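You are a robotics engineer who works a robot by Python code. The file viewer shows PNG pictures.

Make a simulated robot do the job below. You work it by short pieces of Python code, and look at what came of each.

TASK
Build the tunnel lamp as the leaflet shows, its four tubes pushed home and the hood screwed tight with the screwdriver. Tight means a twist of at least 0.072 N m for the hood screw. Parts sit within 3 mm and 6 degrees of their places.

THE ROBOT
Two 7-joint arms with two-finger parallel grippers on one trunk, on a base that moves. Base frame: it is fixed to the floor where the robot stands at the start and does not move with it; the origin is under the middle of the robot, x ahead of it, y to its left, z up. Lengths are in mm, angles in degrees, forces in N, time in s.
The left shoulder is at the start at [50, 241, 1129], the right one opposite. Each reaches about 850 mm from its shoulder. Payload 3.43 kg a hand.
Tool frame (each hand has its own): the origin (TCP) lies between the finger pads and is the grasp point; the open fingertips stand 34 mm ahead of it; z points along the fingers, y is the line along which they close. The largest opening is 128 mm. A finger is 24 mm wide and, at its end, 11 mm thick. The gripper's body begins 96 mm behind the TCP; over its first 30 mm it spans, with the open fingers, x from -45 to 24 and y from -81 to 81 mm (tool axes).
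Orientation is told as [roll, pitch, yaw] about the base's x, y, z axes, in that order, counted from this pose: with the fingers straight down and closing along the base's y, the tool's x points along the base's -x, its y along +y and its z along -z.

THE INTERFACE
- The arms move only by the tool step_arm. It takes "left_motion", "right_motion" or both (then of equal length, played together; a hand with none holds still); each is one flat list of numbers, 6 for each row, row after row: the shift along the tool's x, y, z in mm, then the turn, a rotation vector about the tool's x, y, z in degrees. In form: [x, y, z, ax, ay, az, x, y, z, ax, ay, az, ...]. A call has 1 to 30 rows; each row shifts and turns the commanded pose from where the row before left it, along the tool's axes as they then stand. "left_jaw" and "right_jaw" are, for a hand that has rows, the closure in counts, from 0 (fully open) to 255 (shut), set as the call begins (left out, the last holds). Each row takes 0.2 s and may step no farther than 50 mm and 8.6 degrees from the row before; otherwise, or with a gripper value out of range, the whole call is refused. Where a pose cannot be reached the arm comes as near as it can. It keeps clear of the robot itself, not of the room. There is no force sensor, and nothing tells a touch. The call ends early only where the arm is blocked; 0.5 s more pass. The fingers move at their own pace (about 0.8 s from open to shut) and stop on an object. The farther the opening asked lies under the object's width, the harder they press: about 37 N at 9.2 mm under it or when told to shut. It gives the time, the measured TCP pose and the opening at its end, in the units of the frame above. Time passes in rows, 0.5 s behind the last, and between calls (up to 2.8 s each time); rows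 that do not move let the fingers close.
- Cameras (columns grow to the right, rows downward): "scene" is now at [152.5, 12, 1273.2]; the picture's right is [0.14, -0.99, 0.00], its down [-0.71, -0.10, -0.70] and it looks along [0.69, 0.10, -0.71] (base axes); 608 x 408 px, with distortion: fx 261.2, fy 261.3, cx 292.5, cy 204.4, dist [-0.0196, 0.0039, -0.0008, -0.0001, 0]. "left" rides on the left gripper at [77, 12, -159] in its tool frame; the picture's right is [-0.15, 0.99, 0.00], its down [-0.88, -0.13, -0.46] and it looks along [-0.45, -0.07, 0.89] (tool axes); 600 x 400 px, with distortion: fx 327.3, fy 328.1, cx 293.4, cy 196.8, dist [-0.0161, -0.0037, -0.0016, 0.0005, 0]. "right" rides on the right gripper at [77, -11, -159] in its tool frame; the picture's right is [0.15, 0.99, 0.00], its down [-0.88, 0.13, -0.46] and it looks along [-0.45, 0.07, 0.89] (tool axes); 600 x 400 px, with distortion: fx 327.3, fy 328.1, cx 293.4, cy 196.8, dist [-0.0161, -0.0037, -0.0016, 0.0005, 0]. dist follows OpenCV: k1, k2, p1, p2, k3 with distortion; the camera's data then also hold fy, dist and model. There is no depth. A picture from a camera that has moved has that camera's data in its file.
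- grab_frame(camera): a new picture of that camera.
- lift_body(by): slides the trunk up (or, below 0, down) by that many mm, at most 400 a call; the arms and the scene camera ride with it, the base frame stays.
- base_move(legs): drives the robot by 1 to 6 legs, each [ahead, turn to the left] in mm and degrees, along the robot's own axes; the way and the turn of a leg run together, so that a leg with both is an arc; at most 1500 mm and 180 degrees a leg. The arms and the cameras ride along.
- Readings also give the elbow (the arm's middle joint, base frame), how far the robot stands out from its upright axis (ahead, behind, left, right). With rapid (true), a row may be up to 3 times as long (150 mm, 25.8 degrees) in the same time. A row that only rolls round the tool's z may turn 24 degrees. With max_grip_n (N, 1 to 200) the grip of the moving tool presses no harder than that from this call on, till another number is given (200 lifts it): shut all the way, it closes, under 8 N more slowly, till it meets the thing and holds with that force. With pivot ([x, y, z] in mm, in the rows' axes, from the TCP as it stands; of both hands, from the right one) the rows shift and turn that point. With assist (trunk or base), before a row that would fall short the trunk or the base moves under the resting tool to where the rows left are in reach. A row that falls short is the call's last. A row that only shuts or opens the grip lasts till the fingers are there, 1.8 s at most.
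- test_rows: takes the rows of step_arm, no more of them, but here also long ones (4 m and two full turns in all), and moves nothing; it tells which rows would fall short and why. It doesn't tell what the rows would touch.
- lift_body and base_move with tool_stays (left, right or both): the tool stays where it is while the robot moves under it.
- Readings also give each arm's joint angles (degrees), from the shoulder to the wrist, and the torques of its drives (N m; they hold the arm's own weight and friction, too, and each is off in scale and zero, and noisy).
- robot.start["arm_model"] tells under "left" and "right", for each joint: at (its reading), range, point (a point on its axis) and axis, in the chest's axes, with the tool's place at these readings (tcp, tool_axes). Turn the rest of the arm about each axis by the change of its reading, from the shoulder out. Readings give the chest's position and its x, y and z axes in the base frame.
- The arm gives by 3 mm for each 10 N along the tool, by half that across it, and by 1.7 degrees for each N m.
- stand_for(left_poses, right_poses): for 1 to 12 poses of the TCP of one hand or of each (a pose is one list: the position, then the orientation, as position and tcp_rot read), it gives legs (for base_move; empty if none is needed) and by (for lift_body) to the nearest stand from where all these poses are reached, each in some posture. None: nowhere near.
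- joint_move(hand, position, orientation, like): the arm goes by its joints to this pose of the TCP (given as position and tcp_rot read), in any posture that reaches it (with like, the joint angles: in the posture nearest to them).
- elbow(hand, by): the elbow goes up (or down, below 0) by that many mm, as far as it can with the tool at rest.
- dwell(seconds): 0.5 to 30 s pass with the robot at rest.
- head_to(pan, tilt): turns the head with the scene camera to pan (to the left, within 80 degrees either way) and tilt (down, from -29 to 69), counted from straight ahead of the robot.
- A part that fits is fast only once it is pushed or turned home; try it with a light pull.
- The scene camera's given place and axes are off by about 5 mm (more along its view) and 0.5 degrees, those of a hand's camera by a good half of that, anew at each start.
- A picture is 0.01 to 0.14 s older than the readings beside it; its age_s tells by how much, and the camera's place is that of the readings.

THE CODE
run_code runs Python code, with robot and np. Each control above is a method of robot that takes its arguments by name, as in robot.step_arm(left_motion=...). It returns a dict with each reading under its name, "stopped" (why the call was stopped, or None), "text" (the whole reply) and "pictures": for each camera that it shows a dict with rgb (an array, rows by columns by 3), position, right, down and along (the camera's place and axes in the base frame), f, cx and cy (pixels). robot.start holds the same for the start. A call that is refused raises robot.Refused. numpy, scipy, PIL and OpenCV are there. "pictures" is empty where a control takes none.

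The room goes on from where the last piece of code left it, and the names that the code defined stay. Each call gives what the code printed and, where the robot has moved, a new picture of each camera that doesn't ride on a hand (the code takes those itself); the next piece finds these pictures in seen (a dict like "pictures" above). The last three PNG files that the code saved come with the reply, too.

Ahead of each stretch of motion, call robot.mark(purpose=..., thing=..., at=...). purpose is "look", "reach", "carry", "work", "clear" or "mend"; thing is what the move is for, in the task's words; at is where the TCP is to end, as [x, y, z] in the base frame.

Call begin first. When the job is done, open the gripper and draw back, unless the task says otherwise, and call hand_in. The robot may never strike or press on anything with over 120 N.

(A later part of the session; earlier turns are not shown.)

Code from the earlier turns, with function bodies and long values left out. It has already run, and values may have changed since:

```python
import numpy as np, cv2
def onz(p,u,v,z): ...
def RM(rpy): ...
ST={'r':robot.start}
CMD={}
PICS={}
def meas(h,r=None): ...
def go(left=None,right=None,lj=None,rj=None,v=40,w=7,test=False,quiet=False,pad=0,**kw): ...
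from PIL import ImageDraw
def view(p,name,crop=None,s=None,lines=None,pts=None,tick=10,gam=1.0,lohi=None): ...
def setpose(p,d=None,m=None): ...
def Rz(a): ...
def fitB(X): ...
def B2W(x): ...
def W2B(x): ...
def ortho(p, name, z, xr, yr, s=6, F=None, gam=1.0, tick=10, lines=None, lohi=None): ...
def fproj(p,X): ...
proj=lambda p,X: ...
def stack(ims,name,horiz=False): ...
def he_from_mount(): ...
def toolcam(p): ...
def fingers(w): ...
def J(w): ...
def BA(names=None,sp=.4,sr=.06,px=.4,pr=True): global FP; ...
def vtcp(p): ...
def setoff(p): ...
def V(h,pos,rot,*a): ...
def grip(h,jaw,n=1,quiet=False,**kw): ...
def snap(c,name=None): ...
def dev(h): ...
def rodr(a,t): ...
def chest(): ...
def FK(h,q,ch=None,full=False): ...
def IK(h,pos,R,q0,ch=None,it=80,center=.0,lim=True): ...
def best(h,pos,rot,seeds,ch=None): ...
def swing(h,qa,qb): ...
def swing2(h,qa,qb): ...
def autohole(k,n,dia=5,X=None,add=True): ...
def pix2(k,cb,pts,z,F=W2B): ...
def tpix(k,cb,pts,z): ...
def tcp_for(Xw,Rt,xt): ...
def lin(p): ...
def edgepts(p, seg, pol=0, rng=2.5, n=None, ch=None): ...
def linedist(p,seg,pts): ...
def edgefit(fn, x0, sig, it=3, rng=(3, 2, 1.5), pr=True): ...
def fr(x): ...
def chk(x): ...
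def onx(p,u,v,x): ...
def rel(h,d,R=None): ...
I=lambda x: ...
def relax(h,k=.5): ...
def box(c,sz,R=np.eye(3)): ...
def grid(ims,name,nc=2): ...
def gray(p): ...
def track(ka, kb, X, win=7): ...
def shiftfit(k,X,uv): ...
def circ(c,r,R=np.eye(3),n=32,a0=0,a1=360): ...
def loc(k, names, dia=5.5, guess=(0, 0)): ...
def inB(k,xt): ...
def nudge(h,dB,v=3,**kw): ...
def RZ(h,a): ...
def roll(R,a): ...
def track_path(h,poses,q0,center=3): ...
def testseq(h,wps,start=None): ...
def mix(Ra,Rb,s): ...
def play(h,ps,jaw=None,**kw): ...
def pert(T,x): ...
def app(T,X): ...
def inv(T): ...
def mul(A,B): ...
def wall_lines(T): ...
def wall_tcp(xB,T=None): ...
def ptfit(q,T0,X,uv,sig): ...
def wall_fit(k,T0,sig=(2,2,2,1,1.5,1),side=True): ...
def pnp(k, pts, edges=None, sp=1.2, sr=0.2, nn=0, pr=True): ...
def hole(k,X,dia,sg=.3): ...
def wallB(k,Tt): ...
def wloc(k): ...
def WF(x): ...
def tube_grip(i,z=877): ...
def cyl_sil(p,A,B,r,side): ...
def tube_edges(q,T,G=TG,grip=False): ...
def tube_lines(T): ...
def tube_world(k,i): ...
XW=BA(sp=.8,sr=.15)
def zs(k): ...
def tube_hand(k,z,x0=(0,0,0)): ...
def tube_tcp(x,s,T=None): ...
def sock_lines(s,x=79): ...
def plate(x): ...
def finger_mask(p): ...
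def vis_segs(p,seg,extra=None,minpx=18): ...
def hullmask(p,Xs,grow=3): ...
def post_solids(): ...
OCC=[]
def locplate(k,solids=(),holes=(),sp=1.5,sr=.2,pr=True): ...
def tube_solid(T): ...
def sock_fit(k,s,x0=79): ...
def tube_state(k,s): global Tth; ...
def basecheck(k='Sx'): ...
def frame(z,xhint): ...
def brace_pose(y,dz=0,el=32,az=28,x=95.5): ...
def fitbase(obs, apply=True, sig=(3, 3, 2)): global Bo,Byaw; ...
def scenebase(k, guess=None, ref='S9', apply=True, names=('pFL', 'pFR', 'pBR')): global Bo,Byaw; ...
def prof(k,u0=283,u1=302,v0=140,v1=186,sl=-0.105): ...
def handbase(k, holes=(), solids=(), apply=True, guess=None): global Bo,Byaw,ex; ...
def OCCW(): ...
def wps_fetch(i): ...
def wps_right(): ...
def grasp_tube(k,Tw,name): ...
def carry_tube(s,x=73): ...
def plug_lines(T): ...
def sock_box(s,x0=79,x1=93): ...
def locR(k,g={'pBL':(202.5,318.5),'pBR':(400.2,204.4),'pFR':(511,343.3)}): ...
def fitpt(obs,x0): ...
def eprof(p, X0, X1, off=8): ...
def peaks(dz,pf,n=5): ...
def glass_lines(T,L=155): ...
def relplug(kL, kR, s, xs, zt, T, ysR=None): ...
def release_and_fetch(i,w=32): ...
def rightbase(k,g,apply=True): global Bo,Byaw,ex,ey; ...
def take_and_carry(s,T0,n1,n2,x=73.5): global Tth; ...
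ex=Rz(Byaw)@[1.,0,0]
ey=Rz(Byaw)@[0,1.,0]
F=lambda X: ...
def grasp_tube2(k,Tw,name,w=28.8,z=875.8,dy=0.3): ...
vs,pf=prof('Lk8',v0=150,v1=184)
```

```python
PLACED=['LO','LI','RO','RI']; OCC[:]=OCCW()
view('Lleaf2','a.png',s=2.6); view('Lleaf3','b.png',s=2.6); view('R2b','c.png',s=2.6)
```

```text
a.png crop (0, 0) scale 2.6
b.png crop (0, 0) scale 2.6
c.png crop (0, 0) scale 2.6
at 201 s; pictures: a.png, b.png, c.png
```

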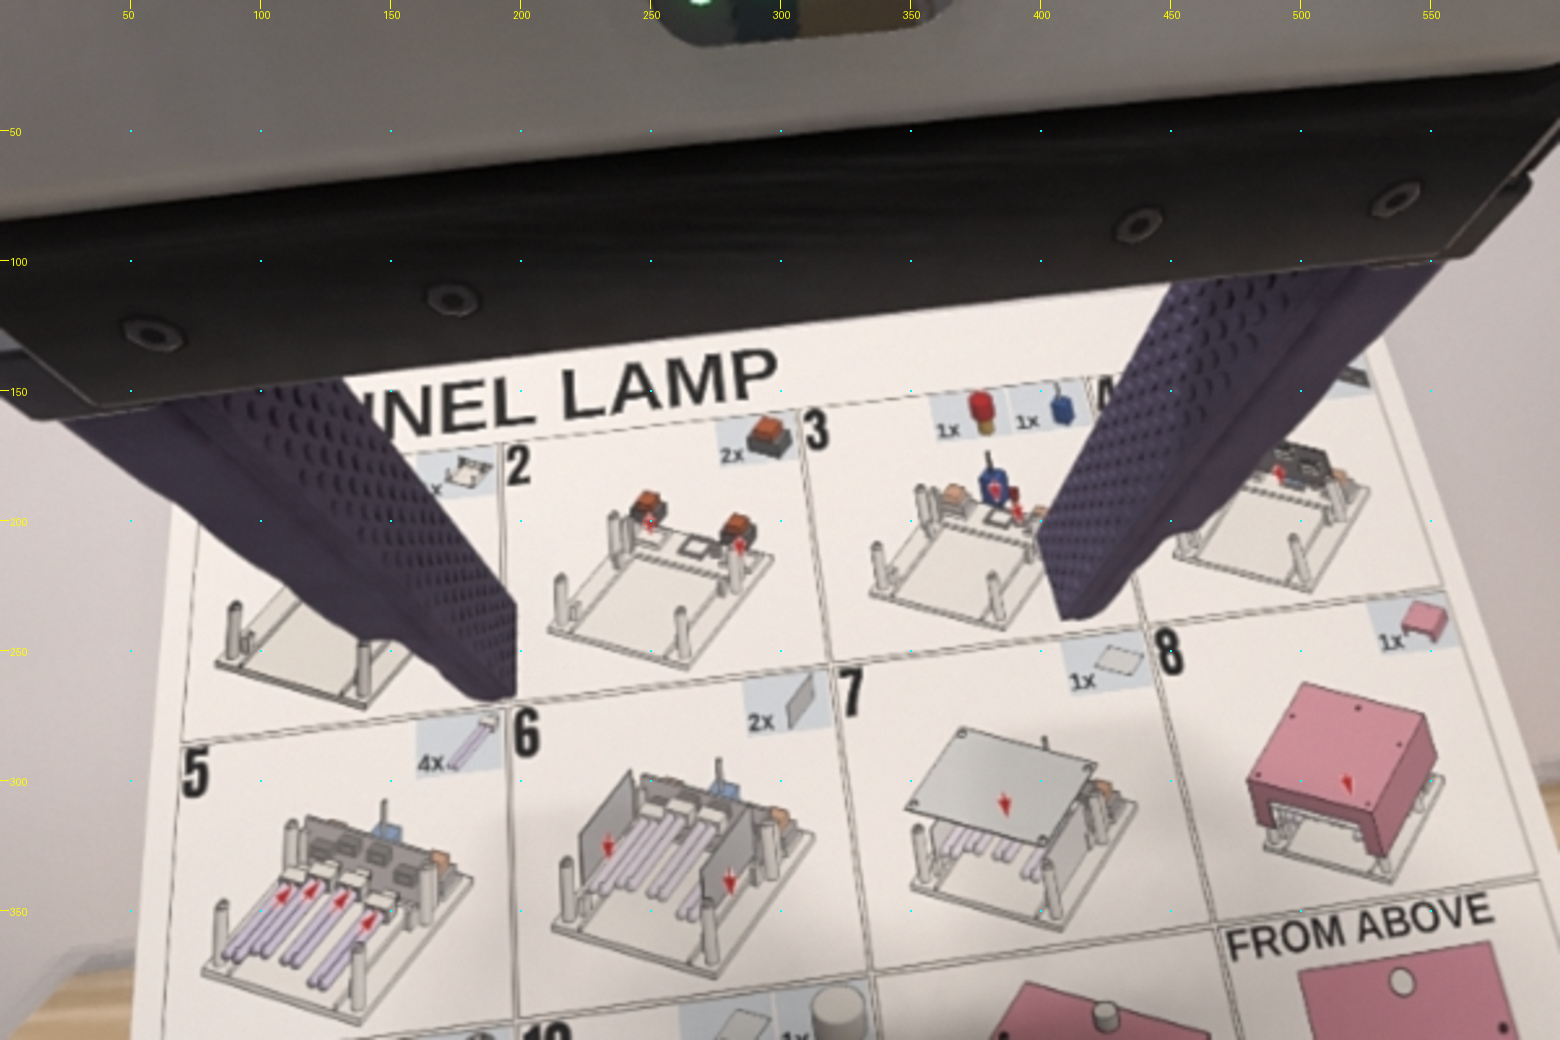

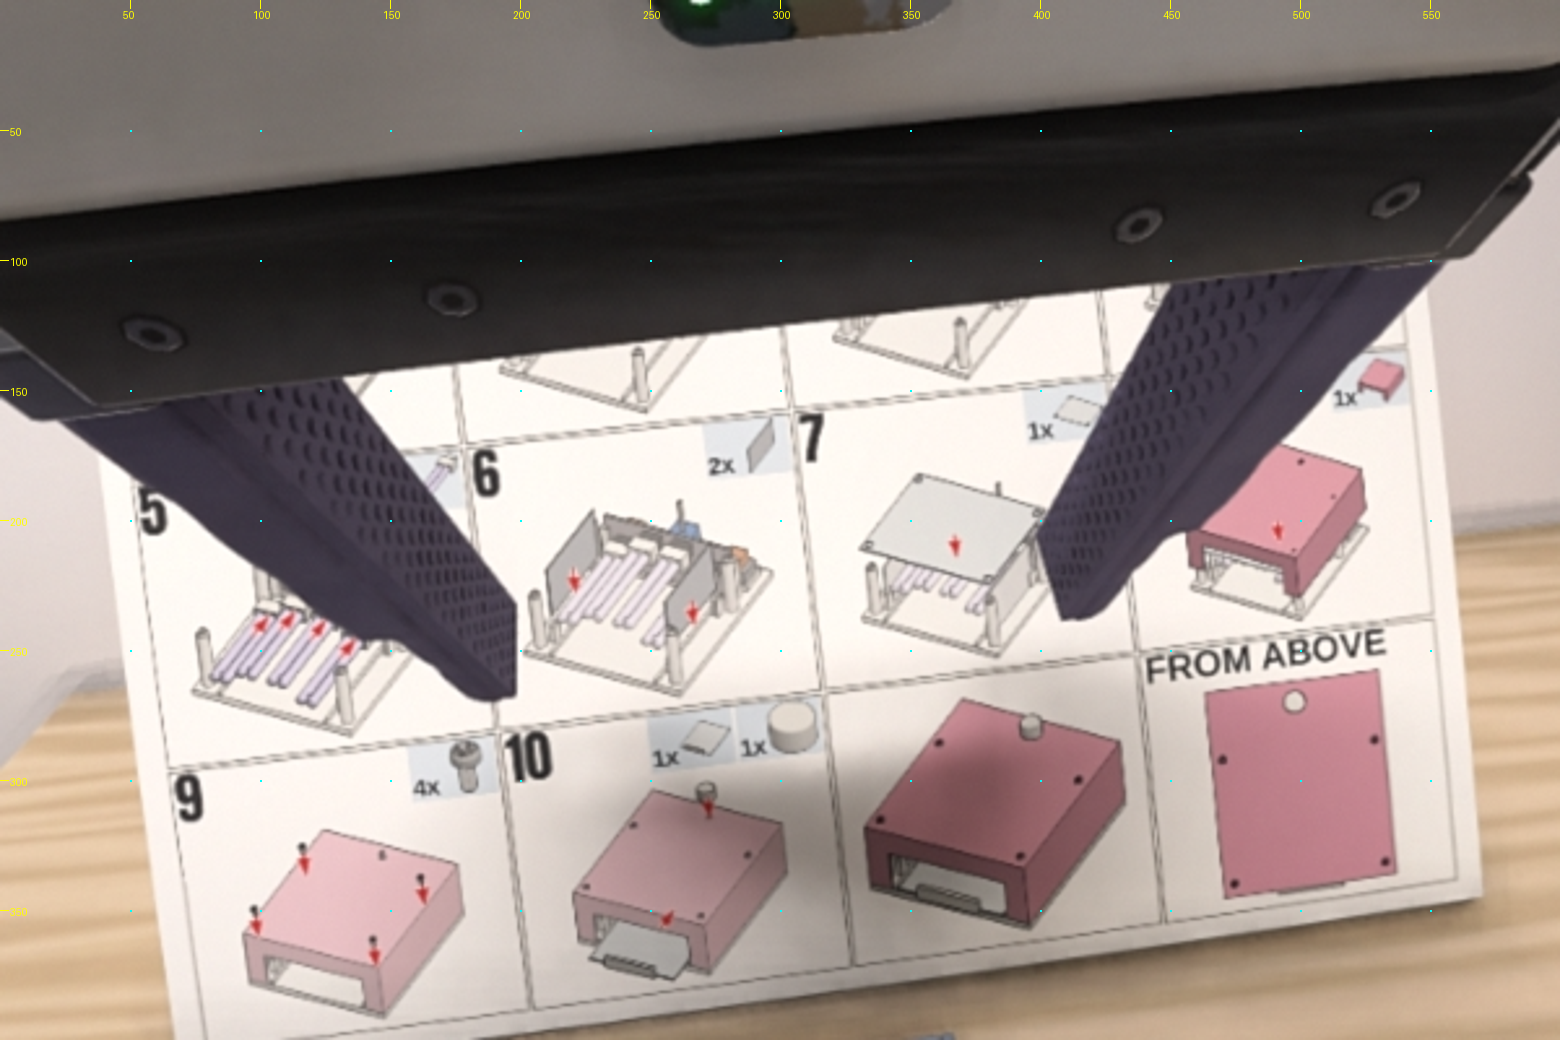

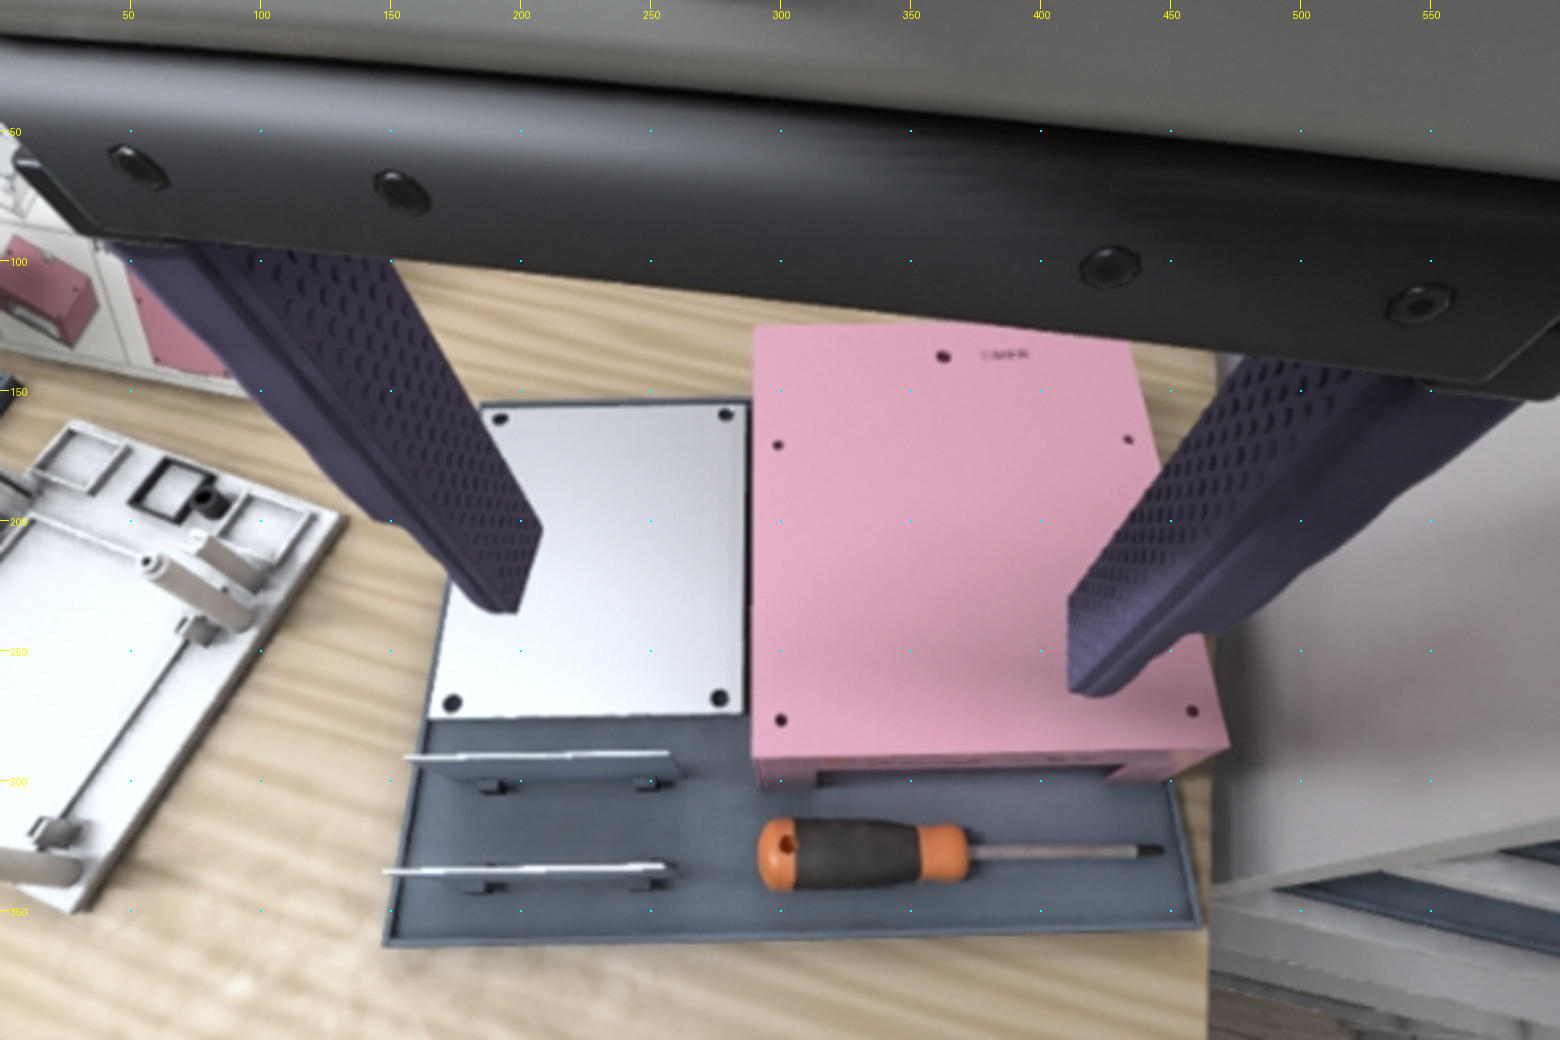

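```python
B0=lambda X:np.array(X,float)@Rz(-11.82).T+[635.0,65.4,0]
old=['La3','La4','La5','La6','La7','La8','La9','La10','Lb3','Lb4','Lb5','Lc4','Lc5','Lc6','Lc7','Lc8','Lc9','Lc10','Ld3','Ld4','Ld5','Ld6','Le3','Le4','Le5','Le6','Le7','Lf3','Lf4','Lf5']
for k in old:
    p=PICS[k]; o=[]
    for sx,sy in ((1,1),(1,-1),(-1,1),(-1,-1)):
        X=B0([sx*54,sy*80,862]); uv=proj(p,X)[0]; ok=(X-p['position'])@p['along']>50 and 10<uv[0]<590 and 130<uv[1]<392
        o.append('%4d,%3d'%tuple(uv) if ok else '   --   ')
    print(k,np.round((p['position']-[635,65.4,0])@Rz(-11.82)),o)
```

```text
La3 [-119.   97. 1076.] [' 549,275', '   --   ', ' 413,348', '   --   ']
La4 [-114.   95. 1055.] [' 574,272', '   --   ', ' 421,350', '   --   ']
La5 [-119.  105. 1181.] [' 469,292', '   --   ', ' 379,354', '   --   ']
La6 [-201.  287. 1179.] ['   --   ', '   --   ', '   --   ', '   --   ']
La7 [ -74.   28. 1158.] [' 232,232', ' 392,210', ' 238,353', ' 425,323']
La8 [  52.  -61. 1075.] ['   --   ', ' 340,360', '   --   ', '   --   ']
La9 [  49.  -63. 1067.] ['   --   ', ' 335,356', '   --   ', '   --   ']
La10 [  48.  -61. 1059.] ['   --   ', ' 339,354', '   --   ', '   --   ']
Lb3 [  54.   79. 1072.] [' 305,369', ' 564,324', '   --   ', '   --   ']
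Lb4 [  51.   77. 1068.] [' 302,366', ' 566,322', '   --   ', '   --   ']
Lb5 [  51.   77. 1060.] [' 300,365', ' 573,321', '   --   ', '   --   ']
Lc4 [ 116. -106. 1076.] [' 198,130', ' 198,337', '  65,146', '  16,364']
Lc5 [ 121. -106. 1072.] ['   --   ', ' 188,339', '  55,146', '   --   ']
Lc6 [ 118. -108. 1071.] ['   --   ', ' 191,335', '  57,141', '   --   ']
Lc7 [ 121. -107. 1067.] ['   --   ', ' 185,336', '  51,140', '   --   ']
Lc8 [ 118. -106. 1060.] ['   --   ', ' 183,334', '  45,132', '   --   ']
Lc9 [ 118. -107. 1056.] ['   --   ', ' 181,334', '  43,130', '   --   ']
Lc10 [ 121. -107. 1055.] ['   --   ', ' 178,334', '  42,130', '   --   ']
Ld3 [ 119.  -73. 1077.] [' 195,165', '   --   ', '  54,184', '   --   ']
Ld4 [ 119.  -74. 1068.] [' 189,158', '   --   ', '  43,177', '   --   ']
Ld5 [ 118.  -74. 1063.] [' 189,155', '   --   ', '  40,174', '   --   ']
Ld6 [ 119.  -75. 1064.] [' 189,156', '   --   ', '  42,175', '   --   ']
Le3 [-304.  327.  956.] ['   --   ', '   --   ', '   --   ', '   --   ']
Le4 [ -24.   -7. 1145.] [' 375,135', ' 196,158', '   --   ', '   --   ']
Le5 [ -24.   -7. 1128.] [' 381,140', ' 191,163', '   --   ', '   --   ']
Le6 [ -25.   -8. 1076.] [' 404,158', ' 175,186', '   --   ', '   --   ']
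Le7 [ -25.   -8. 1076.] [' 403,155', ' 175,183', '   --   ', '   --   ']
Lf3 [  80.  358. 1034.] ['   --   ', '   --   ', '   --   ', '   --   ']
Lf4 [ -53.   66. 1072.] [' 265,207', ' 478,178', ' 283,376', ' 546,330']
Lf5 [ -45.   67. 1071.] [' 266,216', ' 482,186', ' 285,391', ' 552,343']
at 201 s; pictures: none, as the robot has not moved
```

```python
def slotview(k,sx,sy,z=862,F=B0):
    xr=sorted((sx*38,sx*72)); yr=sorted((sy*66,sy*96))
    im=ortho(k,None,z,xr,yr,s=11,F=F,tick=5,lohi=(40,250)); ImageDraw.Draw(im).text((100,15),k+' z%g'%z,fill=(255,0,255)); return im
grid([slotview(*a) for a in (('Lb3',1,1),('Lb5',1,1),('La7',1,1),('Ld4',1,1),('La4',1,1),('La8',1,-1),('Lc4',1,-1),('Lf4',1,-1),('Lb3',1,-1),('La7',1,-1),('La7',-1,1),('Lf4',-1,1),('La4',-1,1),('La7',-1,-1),('Lf4',-1,-1))],'a.png',nc=5)
```

```text
at 201 s; pictures: a.png
```

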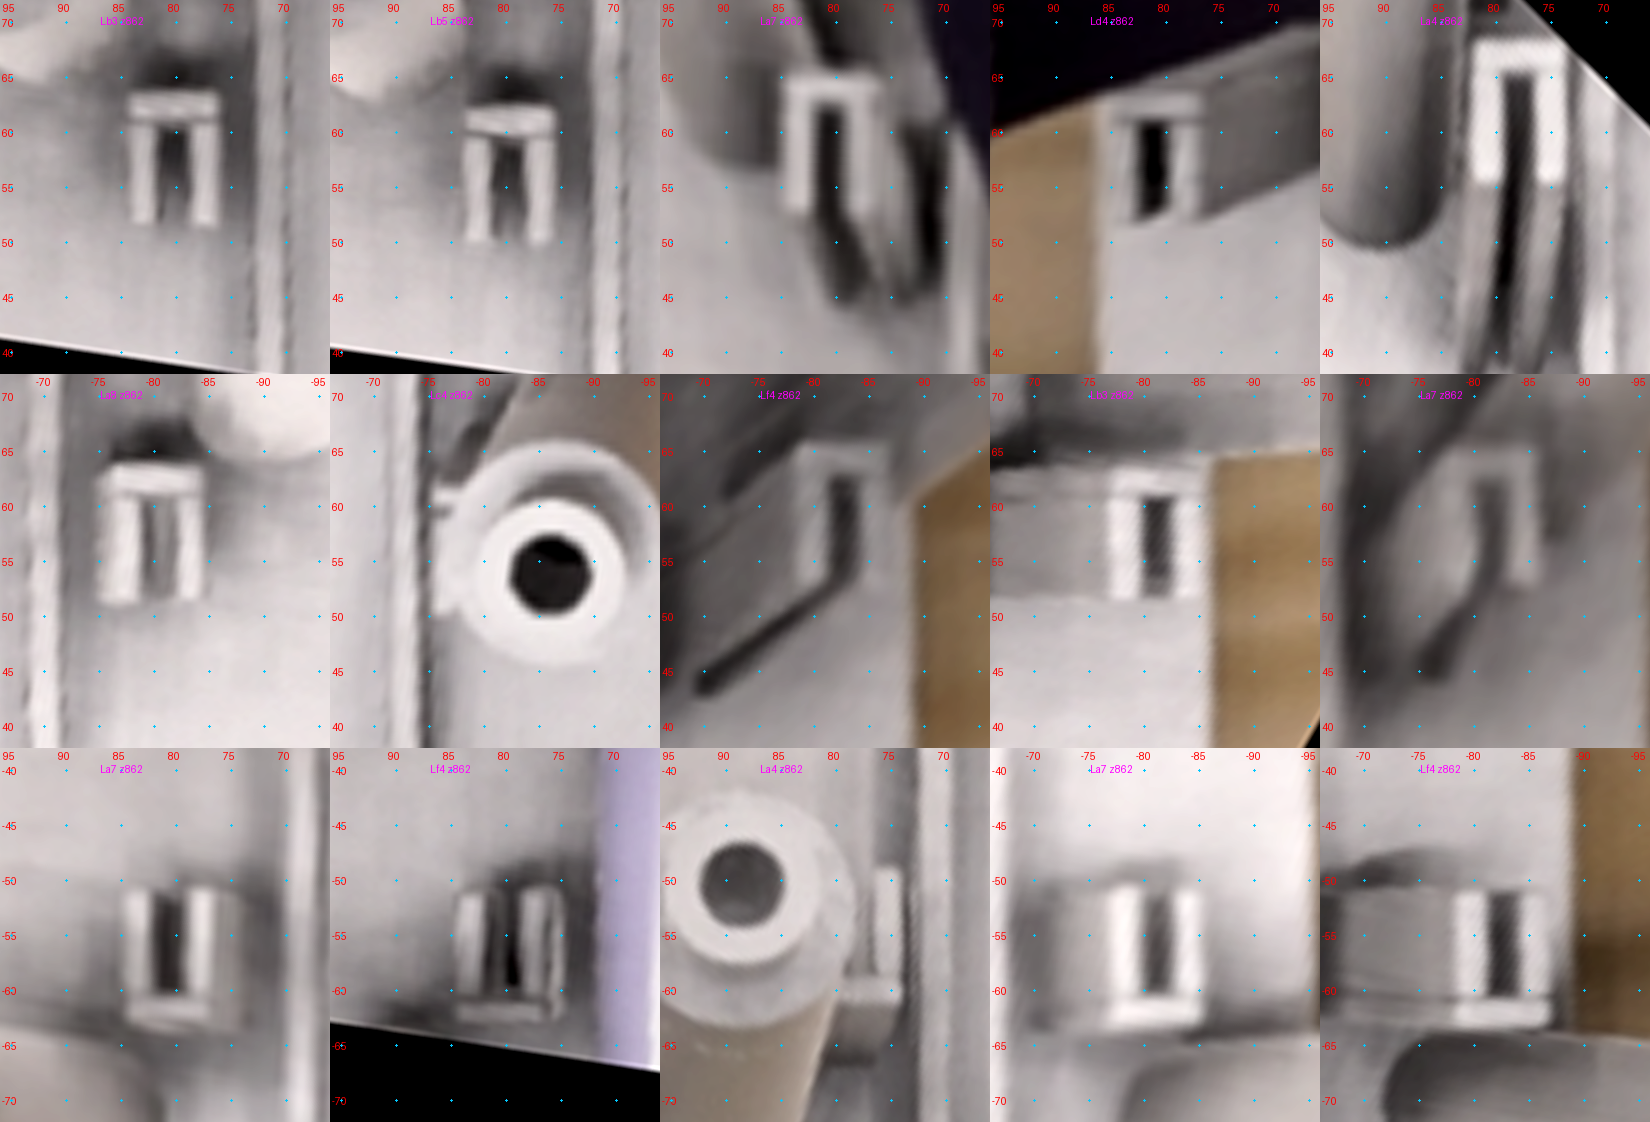

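```python
print({k:np.round(v,1).tolist() for k,v in XW.items()})
X=np.array([XW['mFL'],XW['mBL']])
for k,p in PICS.items():
    uv=proj(p,X); d=(X-p['position'])@p['along']
    ok=[bool(dd>50 and 10<u<590 and 110<v<392) for (u,v),dd in zip(uv,d)]
    if any(ok): print(k,np.round(p['position']),np.round(uv).tolist(),ok)
```

```text
{'pFL': [583.4, 170.1, 924.3], 'pFR': [545.7, -9.8, 923.7], 'pBL': [724.2, 140.8, 924.2], 'pBR': [686.5, -39.3, 924.1], 'shaft': [638.7, 567.0, 933.2], 'tim1': [620.7, 555.5, 885.8], 'tim3': [629.1, 584.5, 885.9], 'wFL': [568.9, 518.0, 841.0], 'wBL': [642.3, 514.4, 841.3], 'wBR': [633.8, 343.0, 841.4], 'c1b': [605.8, 555.8, 857.8], 'c1top': [583.3, 565.6, 871.6], 'red': [779.5, 374.7, 867.7], 'knob': [615.1, 297.9, 853.1], 'c2top': [614.9, 243.4, 871.9], 'c2a': [589.0, 239.6, 859.8], 'c2b': [624.1, 222.5, 859.7], 'c2c': [601.6, 265.2, 860.8], 's1': [550.8, 328.9, 856.0], 's2': [548.9, 299.0, 855.8], 's3': [546.7, 269.2, 856.0], 's4': [544.9, 239.3, 854.8], 'rk2': [556.2, 222.6, 848.7], 'rk3': [540.8, 344.2, 850.7], 'trFR': [655.8, 229.2, 840.8], 'trBR': [821.8, 218.2, 841.4], 'trBL': [831.4, 353.5, 841.0], 'trH2': [653.9, 256.1, 858.9], 't4p1': [661.2, 407.7, 851.3], 't4c1': [674.9, 399.0, 858.1], 't4e1': [816.6, 412.0, 853.9], 't4e2': [816.7, 397.8, 852.7], 't1p0': [683.3, 581.8, 852.1], 't1p1': [681.3, 563.8, 851.3], 'trayFR': [513.5, 216.4, 834.5], 'trayBR': [830.2, 196.2, 840.5], 'hFL': [655.5, -359.1, 922.3], 'hBL': [798.2, -335.2, 922.0], 'hBR': [828.7, -517.5, 922.0], 'hT': [869.4, -417.1, 921.4], 'mBL': [839.2, -147.3, 847.3], 'mBR': [863.3, -289.5, 847.0], 'mFL': [657.4, -177.7, 847.5], 'hcFL': [637.5, -349.1, 922.6], 'hcBL': [874.3, -309.3, 922.6], 'hbFL': [638.1, -350.1, 839.1], 'm1L': [616.5, -191.8, 908.8], 'm1R': [636.4, -310.9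, 908.8], 'm2L': [569.3, -199.9, 909.3], 'tray2FL': [538.4, -178.8, 837.2], 'tray2BL': [852.5, -127.6, 840.7], 'lint': [642.3, -377.5, 890.8], 'tim2': [650.0, 550.9, 883.6], 'wFR': [561.0, 346.4, 841.2], 'trFL2': [664.7, 363.9, 840.4], 't4p0': [663.1, 426.5, 852.4], 't2p1': [678.2, 516.1, 851.6], 't2p0': [679.7, 535.2, 851.6], 't3p0': [677.0, 489.4, 851.2]}
S0 [ 150.   14. 1276.] [[397.0, 190.0], [378.0, 148.0]] [True, True]
S1 [ 349.   15. 1276.] [[412.0, 258.0], [386.0, 194.0]] [True, True]
L1 [ 466.  286. 1325.] [[565.0, 197.0], [503.0, 115.0]] [True, True]
R1 [ 422.  -72. 1231.] [[409.0, 188.0], [390.0, 89.0]] [True, False]
R2 [ 560. -381. 1299.] [[173.0, 268.0], [192.0, 159.0]] [True, True]
S2 [ 349.   15. 1276.] [[412.0, 259.0], [386.0, 194.0]] [True, True]
R2b [ 560. -380. 1299.] [[173.0, 270.0], [192.0, 161.0]] [True, True]
La2 [ 580.  172. 1065.] [[-7128.0, -7979.0], [137.0, 134.0]] [False, True]
La7 [ 568.  108. 1158.] [[519.0, 185.0], [415.0, 80.0]] [True, False]
La8 [ 673.   -5. 1075.] [[553.0, 296.0], [393.0, 115.0]] [True, True]
La9 [ 670.   -6. 1067.] [[555.0, 291.0], [391.0, 108.0]] [True, False]
La9b [ 670.   -6. 1067.] [[555.0, 291.0], [391.0, 108.0]] [True, False]
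La10 [ 670.   -5. 1059.] [[565.0, 286.0], [394.0, 100.0]] [True, False]
S3 [ 348.   15. 1276.] [[413.0, 258.0], [386.0, 194.0]] [True, True]
S4 [ 349.   15. 1278.] [[412.0, 259.0], [386.0, 194.0]] [True, True]
S5 [ 348.   14. 1277.] [[412.0, 259.0], [386.0, 194.0]] [True, True]
S6 [ 350.   15. 1278.] [[412.0, 259.0], [386.0, 194.0]] [True, True]
S7 [ 349.   15. 1277.] [[412.0, 259.0], [386.0, 194.0]] [True, True]
Le4 [ 610.   64. 1145.] [[36.0, 194.0], [163.0, 323.0]] [True, True]
S8 [ 350.   15. 1275.] [[413.0, 258.0], [386.0, 193.0]] [True, True]
Le5 [ 610.   63. 1128.] [[22.0, 199.0], [156.0, 333.0]] [True, True]
Le6 [ 609.   63. 1076.] [[-25.0, 228.0], [140.0, 374.0]] [False, True]
Le7 [ 609.   63. 1076.] [[-25.0, 226.0], [141.0, 370.0]] [False, True]
S9 [ 349.   15. 1280.] [[412.0, 260.0], [386.0, 195.0]] [True, True]
Lf2 [ 787.  399. 1034.] [[52.0, 244.0], [10781.0, -4491.0]] [True, False]
Lf3 [ 787.  399. 1034.] [[61.0, 242.0], [11101.0, -4624.0]] [True, False]
Sx [ 349.   15. 1280.] [[412.0, 260.0], [385.0, 195.0]] [True, True]
S10 [ 350.   15. 1279.] [[412.0, 260.0], [386.0, 195.0]] [True, True]
S11 [ 350.   15. 1279.] [[412.0, 260.0], [386.0, 195.0]] [True, True]
S12 [ 348.   15. 1280.] [[412.0, 259.0], [385.0, 195.0]] [True, True]
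Li1 [ 800.  461. 1058.] [[50.0, 248.0], [6961.0, -2666.0]] [True, False]
Li2 [ 801.  464. 1034.] [[387.0, 200.0], [16572.0, -6168.0]] [True, False]
Li3 [ 801.  464. 1033.] [[416.0, 197.0], [17100.0, -6346.0]] [True, False]
Li4 [ 595.  110. 1089.] [[578.0, 161.0], [438.0, 44.0]] [True, False]
Li5 [ 598.  109. 1087.] [[580.0, 163.0], [439.0, 44.0]] [True, False]
Li6 [ 604.  107. 1087.] [[585.0, 166.0], [443.0, 43.0]] [True, False]
Li7 [ 601.  108. 1088.] [[580.0, 166.0], [440.0, 46.0]] [True, False]
Li8 [ 607.  107. 1088.] [[584.0, 171.0], [441.0, 49.0]] [True, False]
Li9 [ 620.  103. 1089.] [[589.0, 178.0], [443.0, 52.0]] [True, False]
Lj1 [ 800.  512. 1056.] [[321.0, 207.0], [11074.0, -4095.0]] [True, False]
S13 [ 348.   15. 1277.] [[412.0, 259.0], [386.0, 194.0]] [True, True]
Lj4 [ 579.   36. 1072.] [[505.0, 160.0], [369.0, 38.0]] [True, False]
Lj5 [ 584.   35. 1071.] [[509.0, 164.0], [370.0, 40.0]] [True, False]
Lj6 [ 589.   32. 1072.] [[510.0, 169.0], [371.0, 43.0]] [True, False]
Lj7 [ 602.   27. 1072.] [[516.0, 181.0], [374.0, 47.0]] [True, False]
Lj8 [ 599.   31. 1070.] [[517.0, 181.0], [375.0, 50.0]] [True, False]
Lk4 [ 592.   71. 1090.] [[536.0, 167.0], [400.0, 50.0]] [True, False]
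Lk5 [ 597.   68. 1089.] [[538.0, 173.0], [400.0, 53.0]] [True, False]
Lk6 [ 602.   67. 1089.] [[542.0, 177.0], [402.0, 56.0]] [True, False]
Lk7 [ 610.   63. 1090.] [[545.0, 187.0], [405.0, 59.0]] [True, False]
Lk8 [ 607.   64. 1089.] [[544.0, 187.0], [404.0, 63.0]] [True, False]
S14 [ 349.   14. 1278.] [[412.0, 259.0], [385.0, 194.0]] [True, True]
at 201 s; pictures: none, as the robot has not moved
```

```python
a=view('Lj8',None,crop=(400,105,600,260),s=4.2,gam=.7); b=view('La8',None,crop=(370,100,600,350),s=3.4,gam=.7)
stack([a,b],'a.png',horiz=True)
a=view('S14',None,crop=(365,175,525,325),s=5.5,gam=.7); b=view('R2b',None,crop=(140,140,310,350),s=4.2,gam=.7)
stack([a,b],'b.png',horiz=True)
a=view('S0',None,crop=(360,130,480,240),s=7,gam=.7); b=view('R1',None,crop=(380,100,540,280),s=5,gam=.7)
stack([a,b],'c.png',horiz=True)
```

```text
at 201 s; pictures: a.png, b.png, c.png
```

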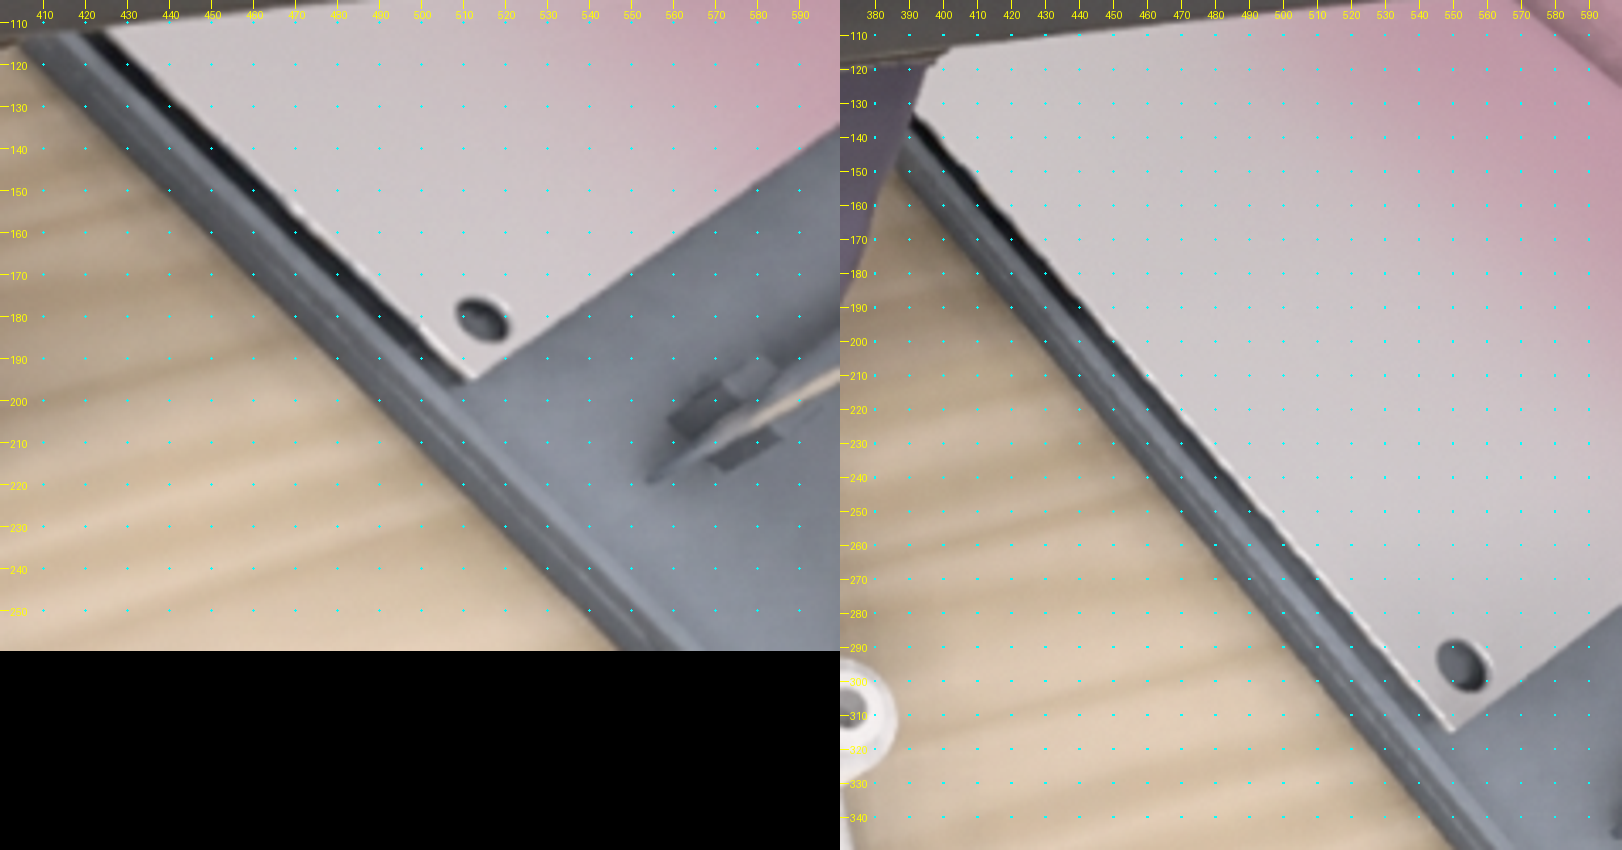

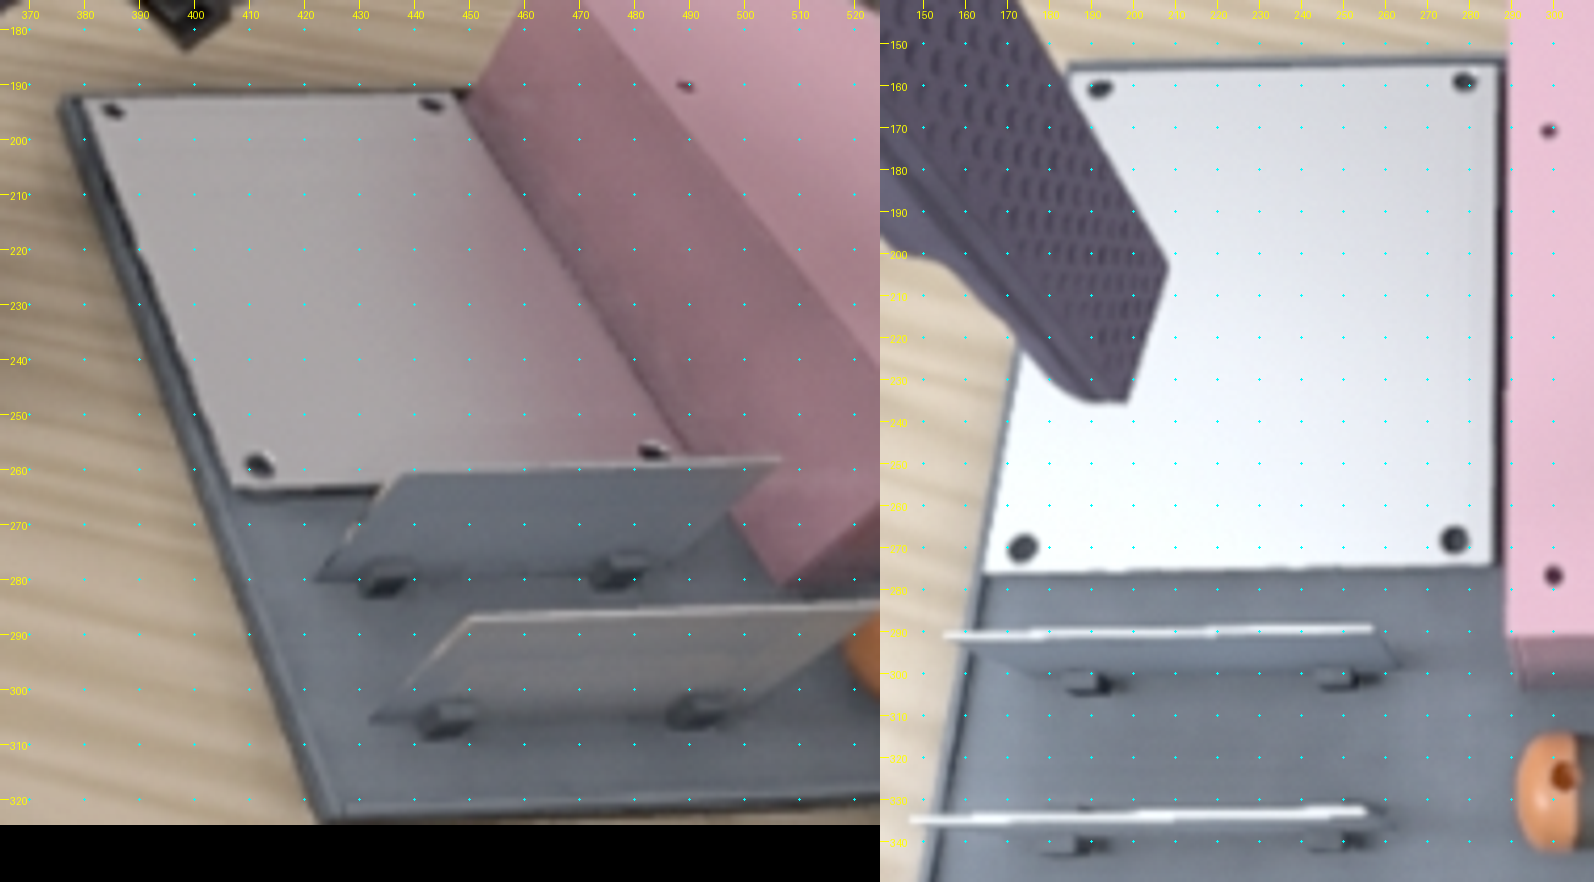

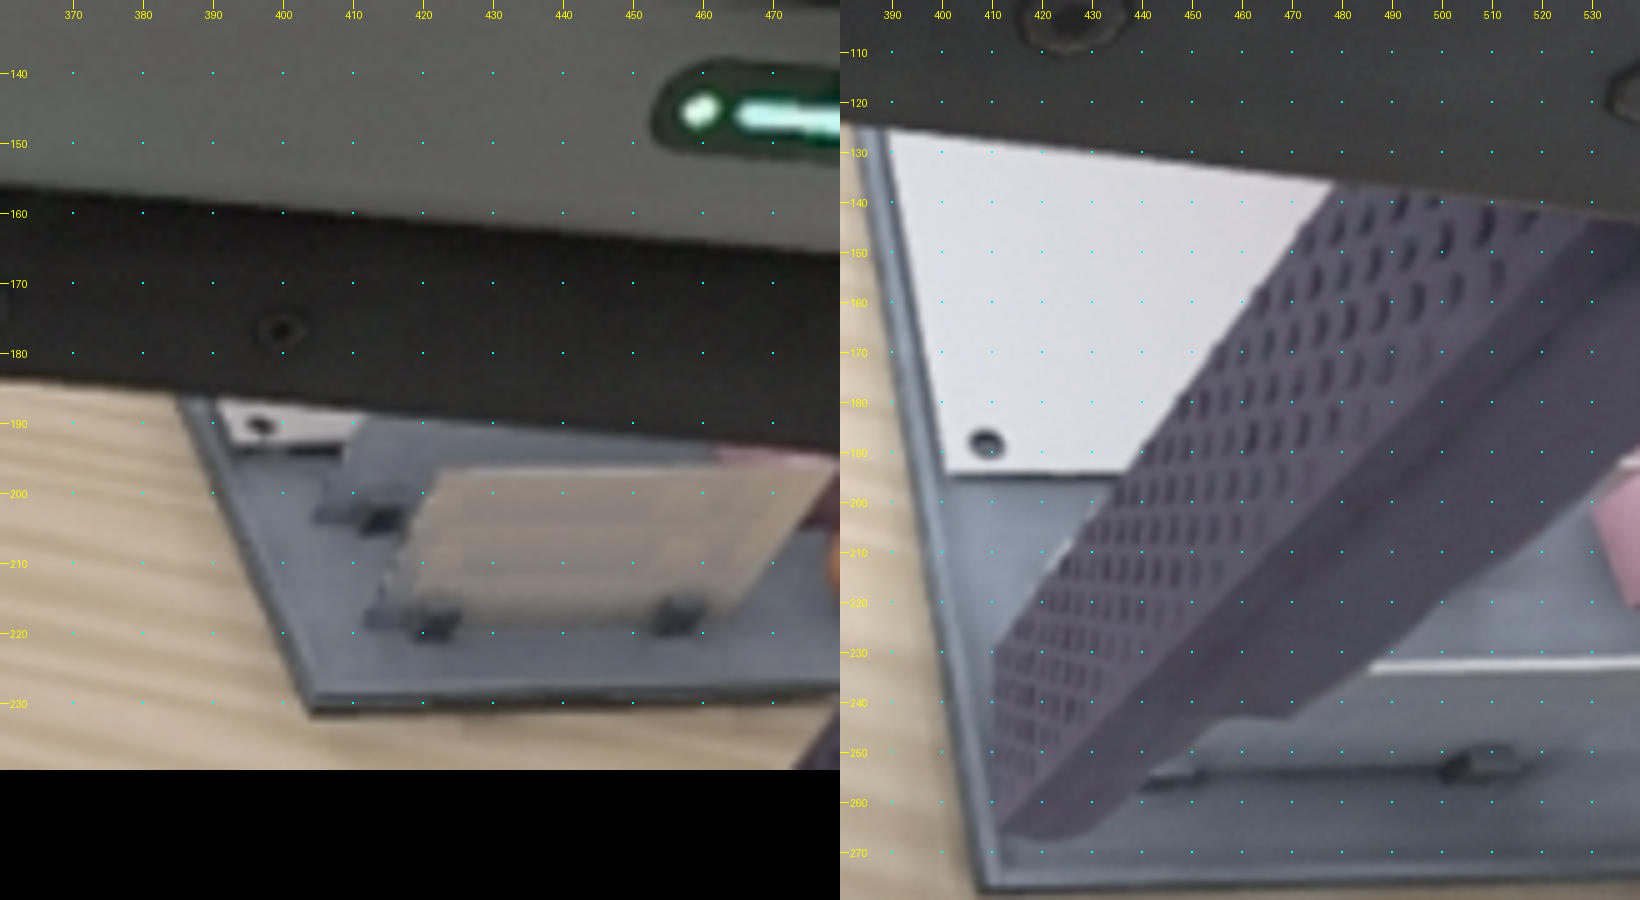

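```python
r=ST['r']; print(r['text'][:2500])
p=PICS['S14']
view('S14','a.png',crop=(0,250,608,408),s=2.6)
MC={1:np.array([626.45,-251.35,908.8]),2:np.array([579.25,-259.45,908.8])}; myaw=9.5
Rm=RM([0,0,myaw-90])
def wps_r():
    p0,R0_=meas('right'); g=MC[2]+[0,0,34+14]
    return [(p0+[2,-2,10],R0_,10),(p0+[-10,-40,50],mix(R0_,Rm,.2)),(g+[30,30,60],mix(R0_,Rm,.85)),(g,Rm,25)]
go(right=wps_r(),test=True)
def wps_l():
    p0,R0_=CMD['left']
    return [(p0+[0,0,25],R0_,10),(p0+[-4,25,65],Rz(-6)@R0_),([680,330,1000],RM([0,0,-95]))]
go(left=wps_l(),test=True)
```

```text
clock: 201.2
left_position: [677.9, 36.8, 929.7]
left_tcp_rot: [0.2, -0.4, -14.6]
left_grip_width: 25.3
left_joint angles: [91.1, 16.4, -85.2, 85.6, -89.8, 95.0, -125.4]
left_joint torques: [12.11, 1.5, 6.53, 1.59, 0.77, 1.67, -0.3]
left_elbow: [553.3, 308.5, 1139.2]
right_position: [732.1, -12.6, 943.1]
right_tcp_rot: [1.0, 59.3, -57.5]
right_grip_width: 0.0
right_joint angles: [87.0, 10.7, -102.5, 33.3, -22.4, 92.9, -103.5]
right_joint torques: [11.4, 1.2, -0.76, -1.18, -2.9, -1.23, -0.09]
right_elbow: [554.4, -281.4, 1110.7]
left joints allow a turn about the tool's z of: [40.0, -300.0]
trunk travel left (down, up): [-300.0, 101.0]
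robot x, y, heading: [200.9, 4.1, -0.0]
stands out: [687.0, 280.0, 369.0, 345.0]
chest position: [199.4, -0.9, 1129.8]
chest axes: [[1.0, 0.0015, 0.0007], [-0.0015, 1.0, 0.0005], [-0.0007, -0.0005, 1.0]]
head pan, tilt: [8.3, 45.5]
a.png crop (0, 250) scale 2.6
14 every row is in reach
16 left hand would fall short: row 9, 10, 11, 12, 13, 14, 15, 16 (row 9: joint 7 at its end (1 is at the shoulder); short by 3.0 mm and 1.0 degrees; another posture of the arm reaches the last pose; with assist the robot looks for a place from which the rows are in reach)
at 201 s; pictures: scene, a.png
```

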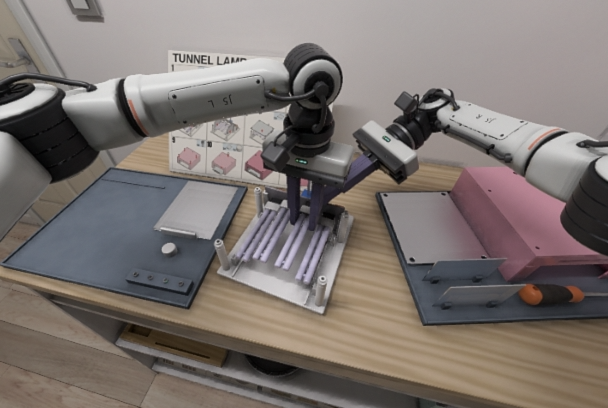

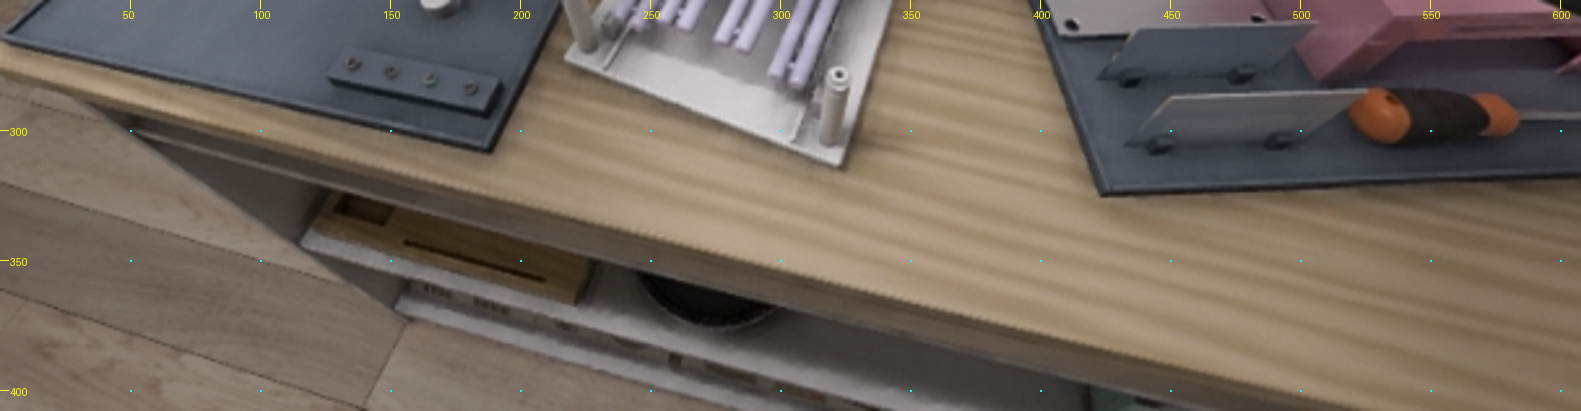

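```python
print([np.round(onz(p,*uv,836)) for uv in ((0,272),(200,326.5),(400,381.5))])
pl_,Rl_=meas('left'); pr_,Rr_=meas('right')
robot.mark(purpose='clear',thing='tube',at=[625,320,1010])
go(left=[(pl_+[0,0,0.3],Rl_)],right=[(pr_+[2,-1,6],Rr_)],v=8,quiet=True)
grip('left',J(28.6))
def wps_r():
    p0,R0_=CMD['right']; g=MC[2]+[0,0,34+14]
    return [(p0+[3,-6,12],R0_,10),(p0+[-10,-50,45],mix(R0_,Rm,.2)),(g+[30,30,55],mix(R0_,Rm,.85)),(g,Rm,25)]
def wps_l():
    p0,R0_=CMD['left']
    return [(p0+[0,0,24],R0_,10),(p0+[-4,25,60],Rz(-3)@R0_),([625,320,1010],RM([0,0,-42]))]
r=go(left=wps_l(),right=wps_r(),test=True)
robot.mark(purpose='reach',thing='side mirror',at=(MC[2]+[0,0,18]).tolist())
go(left=wps_l(),right=wps_r(),rj=J(16))
snap('left','Lm0'); snap('right','Rm1'); snap('scene','S15')
view('Lm0','a.png',s=2); view('Rm1','b.png',s=2.6,pts=[XW['m2L'],XW['m1L'],XW['m1R'],XW['mFL']])
```

```text
[array([524., 604., 836.]), array([484., 184., 836.]), array([ 450., -129.,  836.])]
left width 28.2 None t 203.8
14 left hand would fall short: row 14 (row 14: joint 6, 7 at its end (1 is at the shoulder); short by 17.0 mm and 1.0 degrees; another posture of the arm reaches the last pose; with assist the robot looks for a place from which the rows are in reach)
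left pos [ 626.8  300.8 1010.9] rot [  0.3  -0.2 -40.9] w 28.2 | meas-cmd [  1.8 -19.2   0.9] [ 0.1 -0.3  1.1] 
   q [83.7, 56.9, -59.4, 105.9, -86.6, 115.0, -172.3] tau [9.98, 0.68, 5.78, -0.2, -0.04, 0.15, 0.12]
right pos [ 577.2 -260.3  956. ] rot [  0.2  -0.1 -80.7] w 15.9 | meas-cmd [-2.  -0.9 -0.8] [-0.1 -0.2 -0.2] 
   q [130.3, 58.1, -124.5, 121.6, -72.2, 80.6, -43.5] tau [9.85, -3.16, 5.6, -0.69, -0.07, 0.04, -0.11]
t 207.4 stopped None chest [199.6, -0.2, 1127.6]
a.png crop (0, 0) scale 2
b.png crop (0, 0) scale 2.6
at 207 s; pictures: scene, a.png, b.png
```

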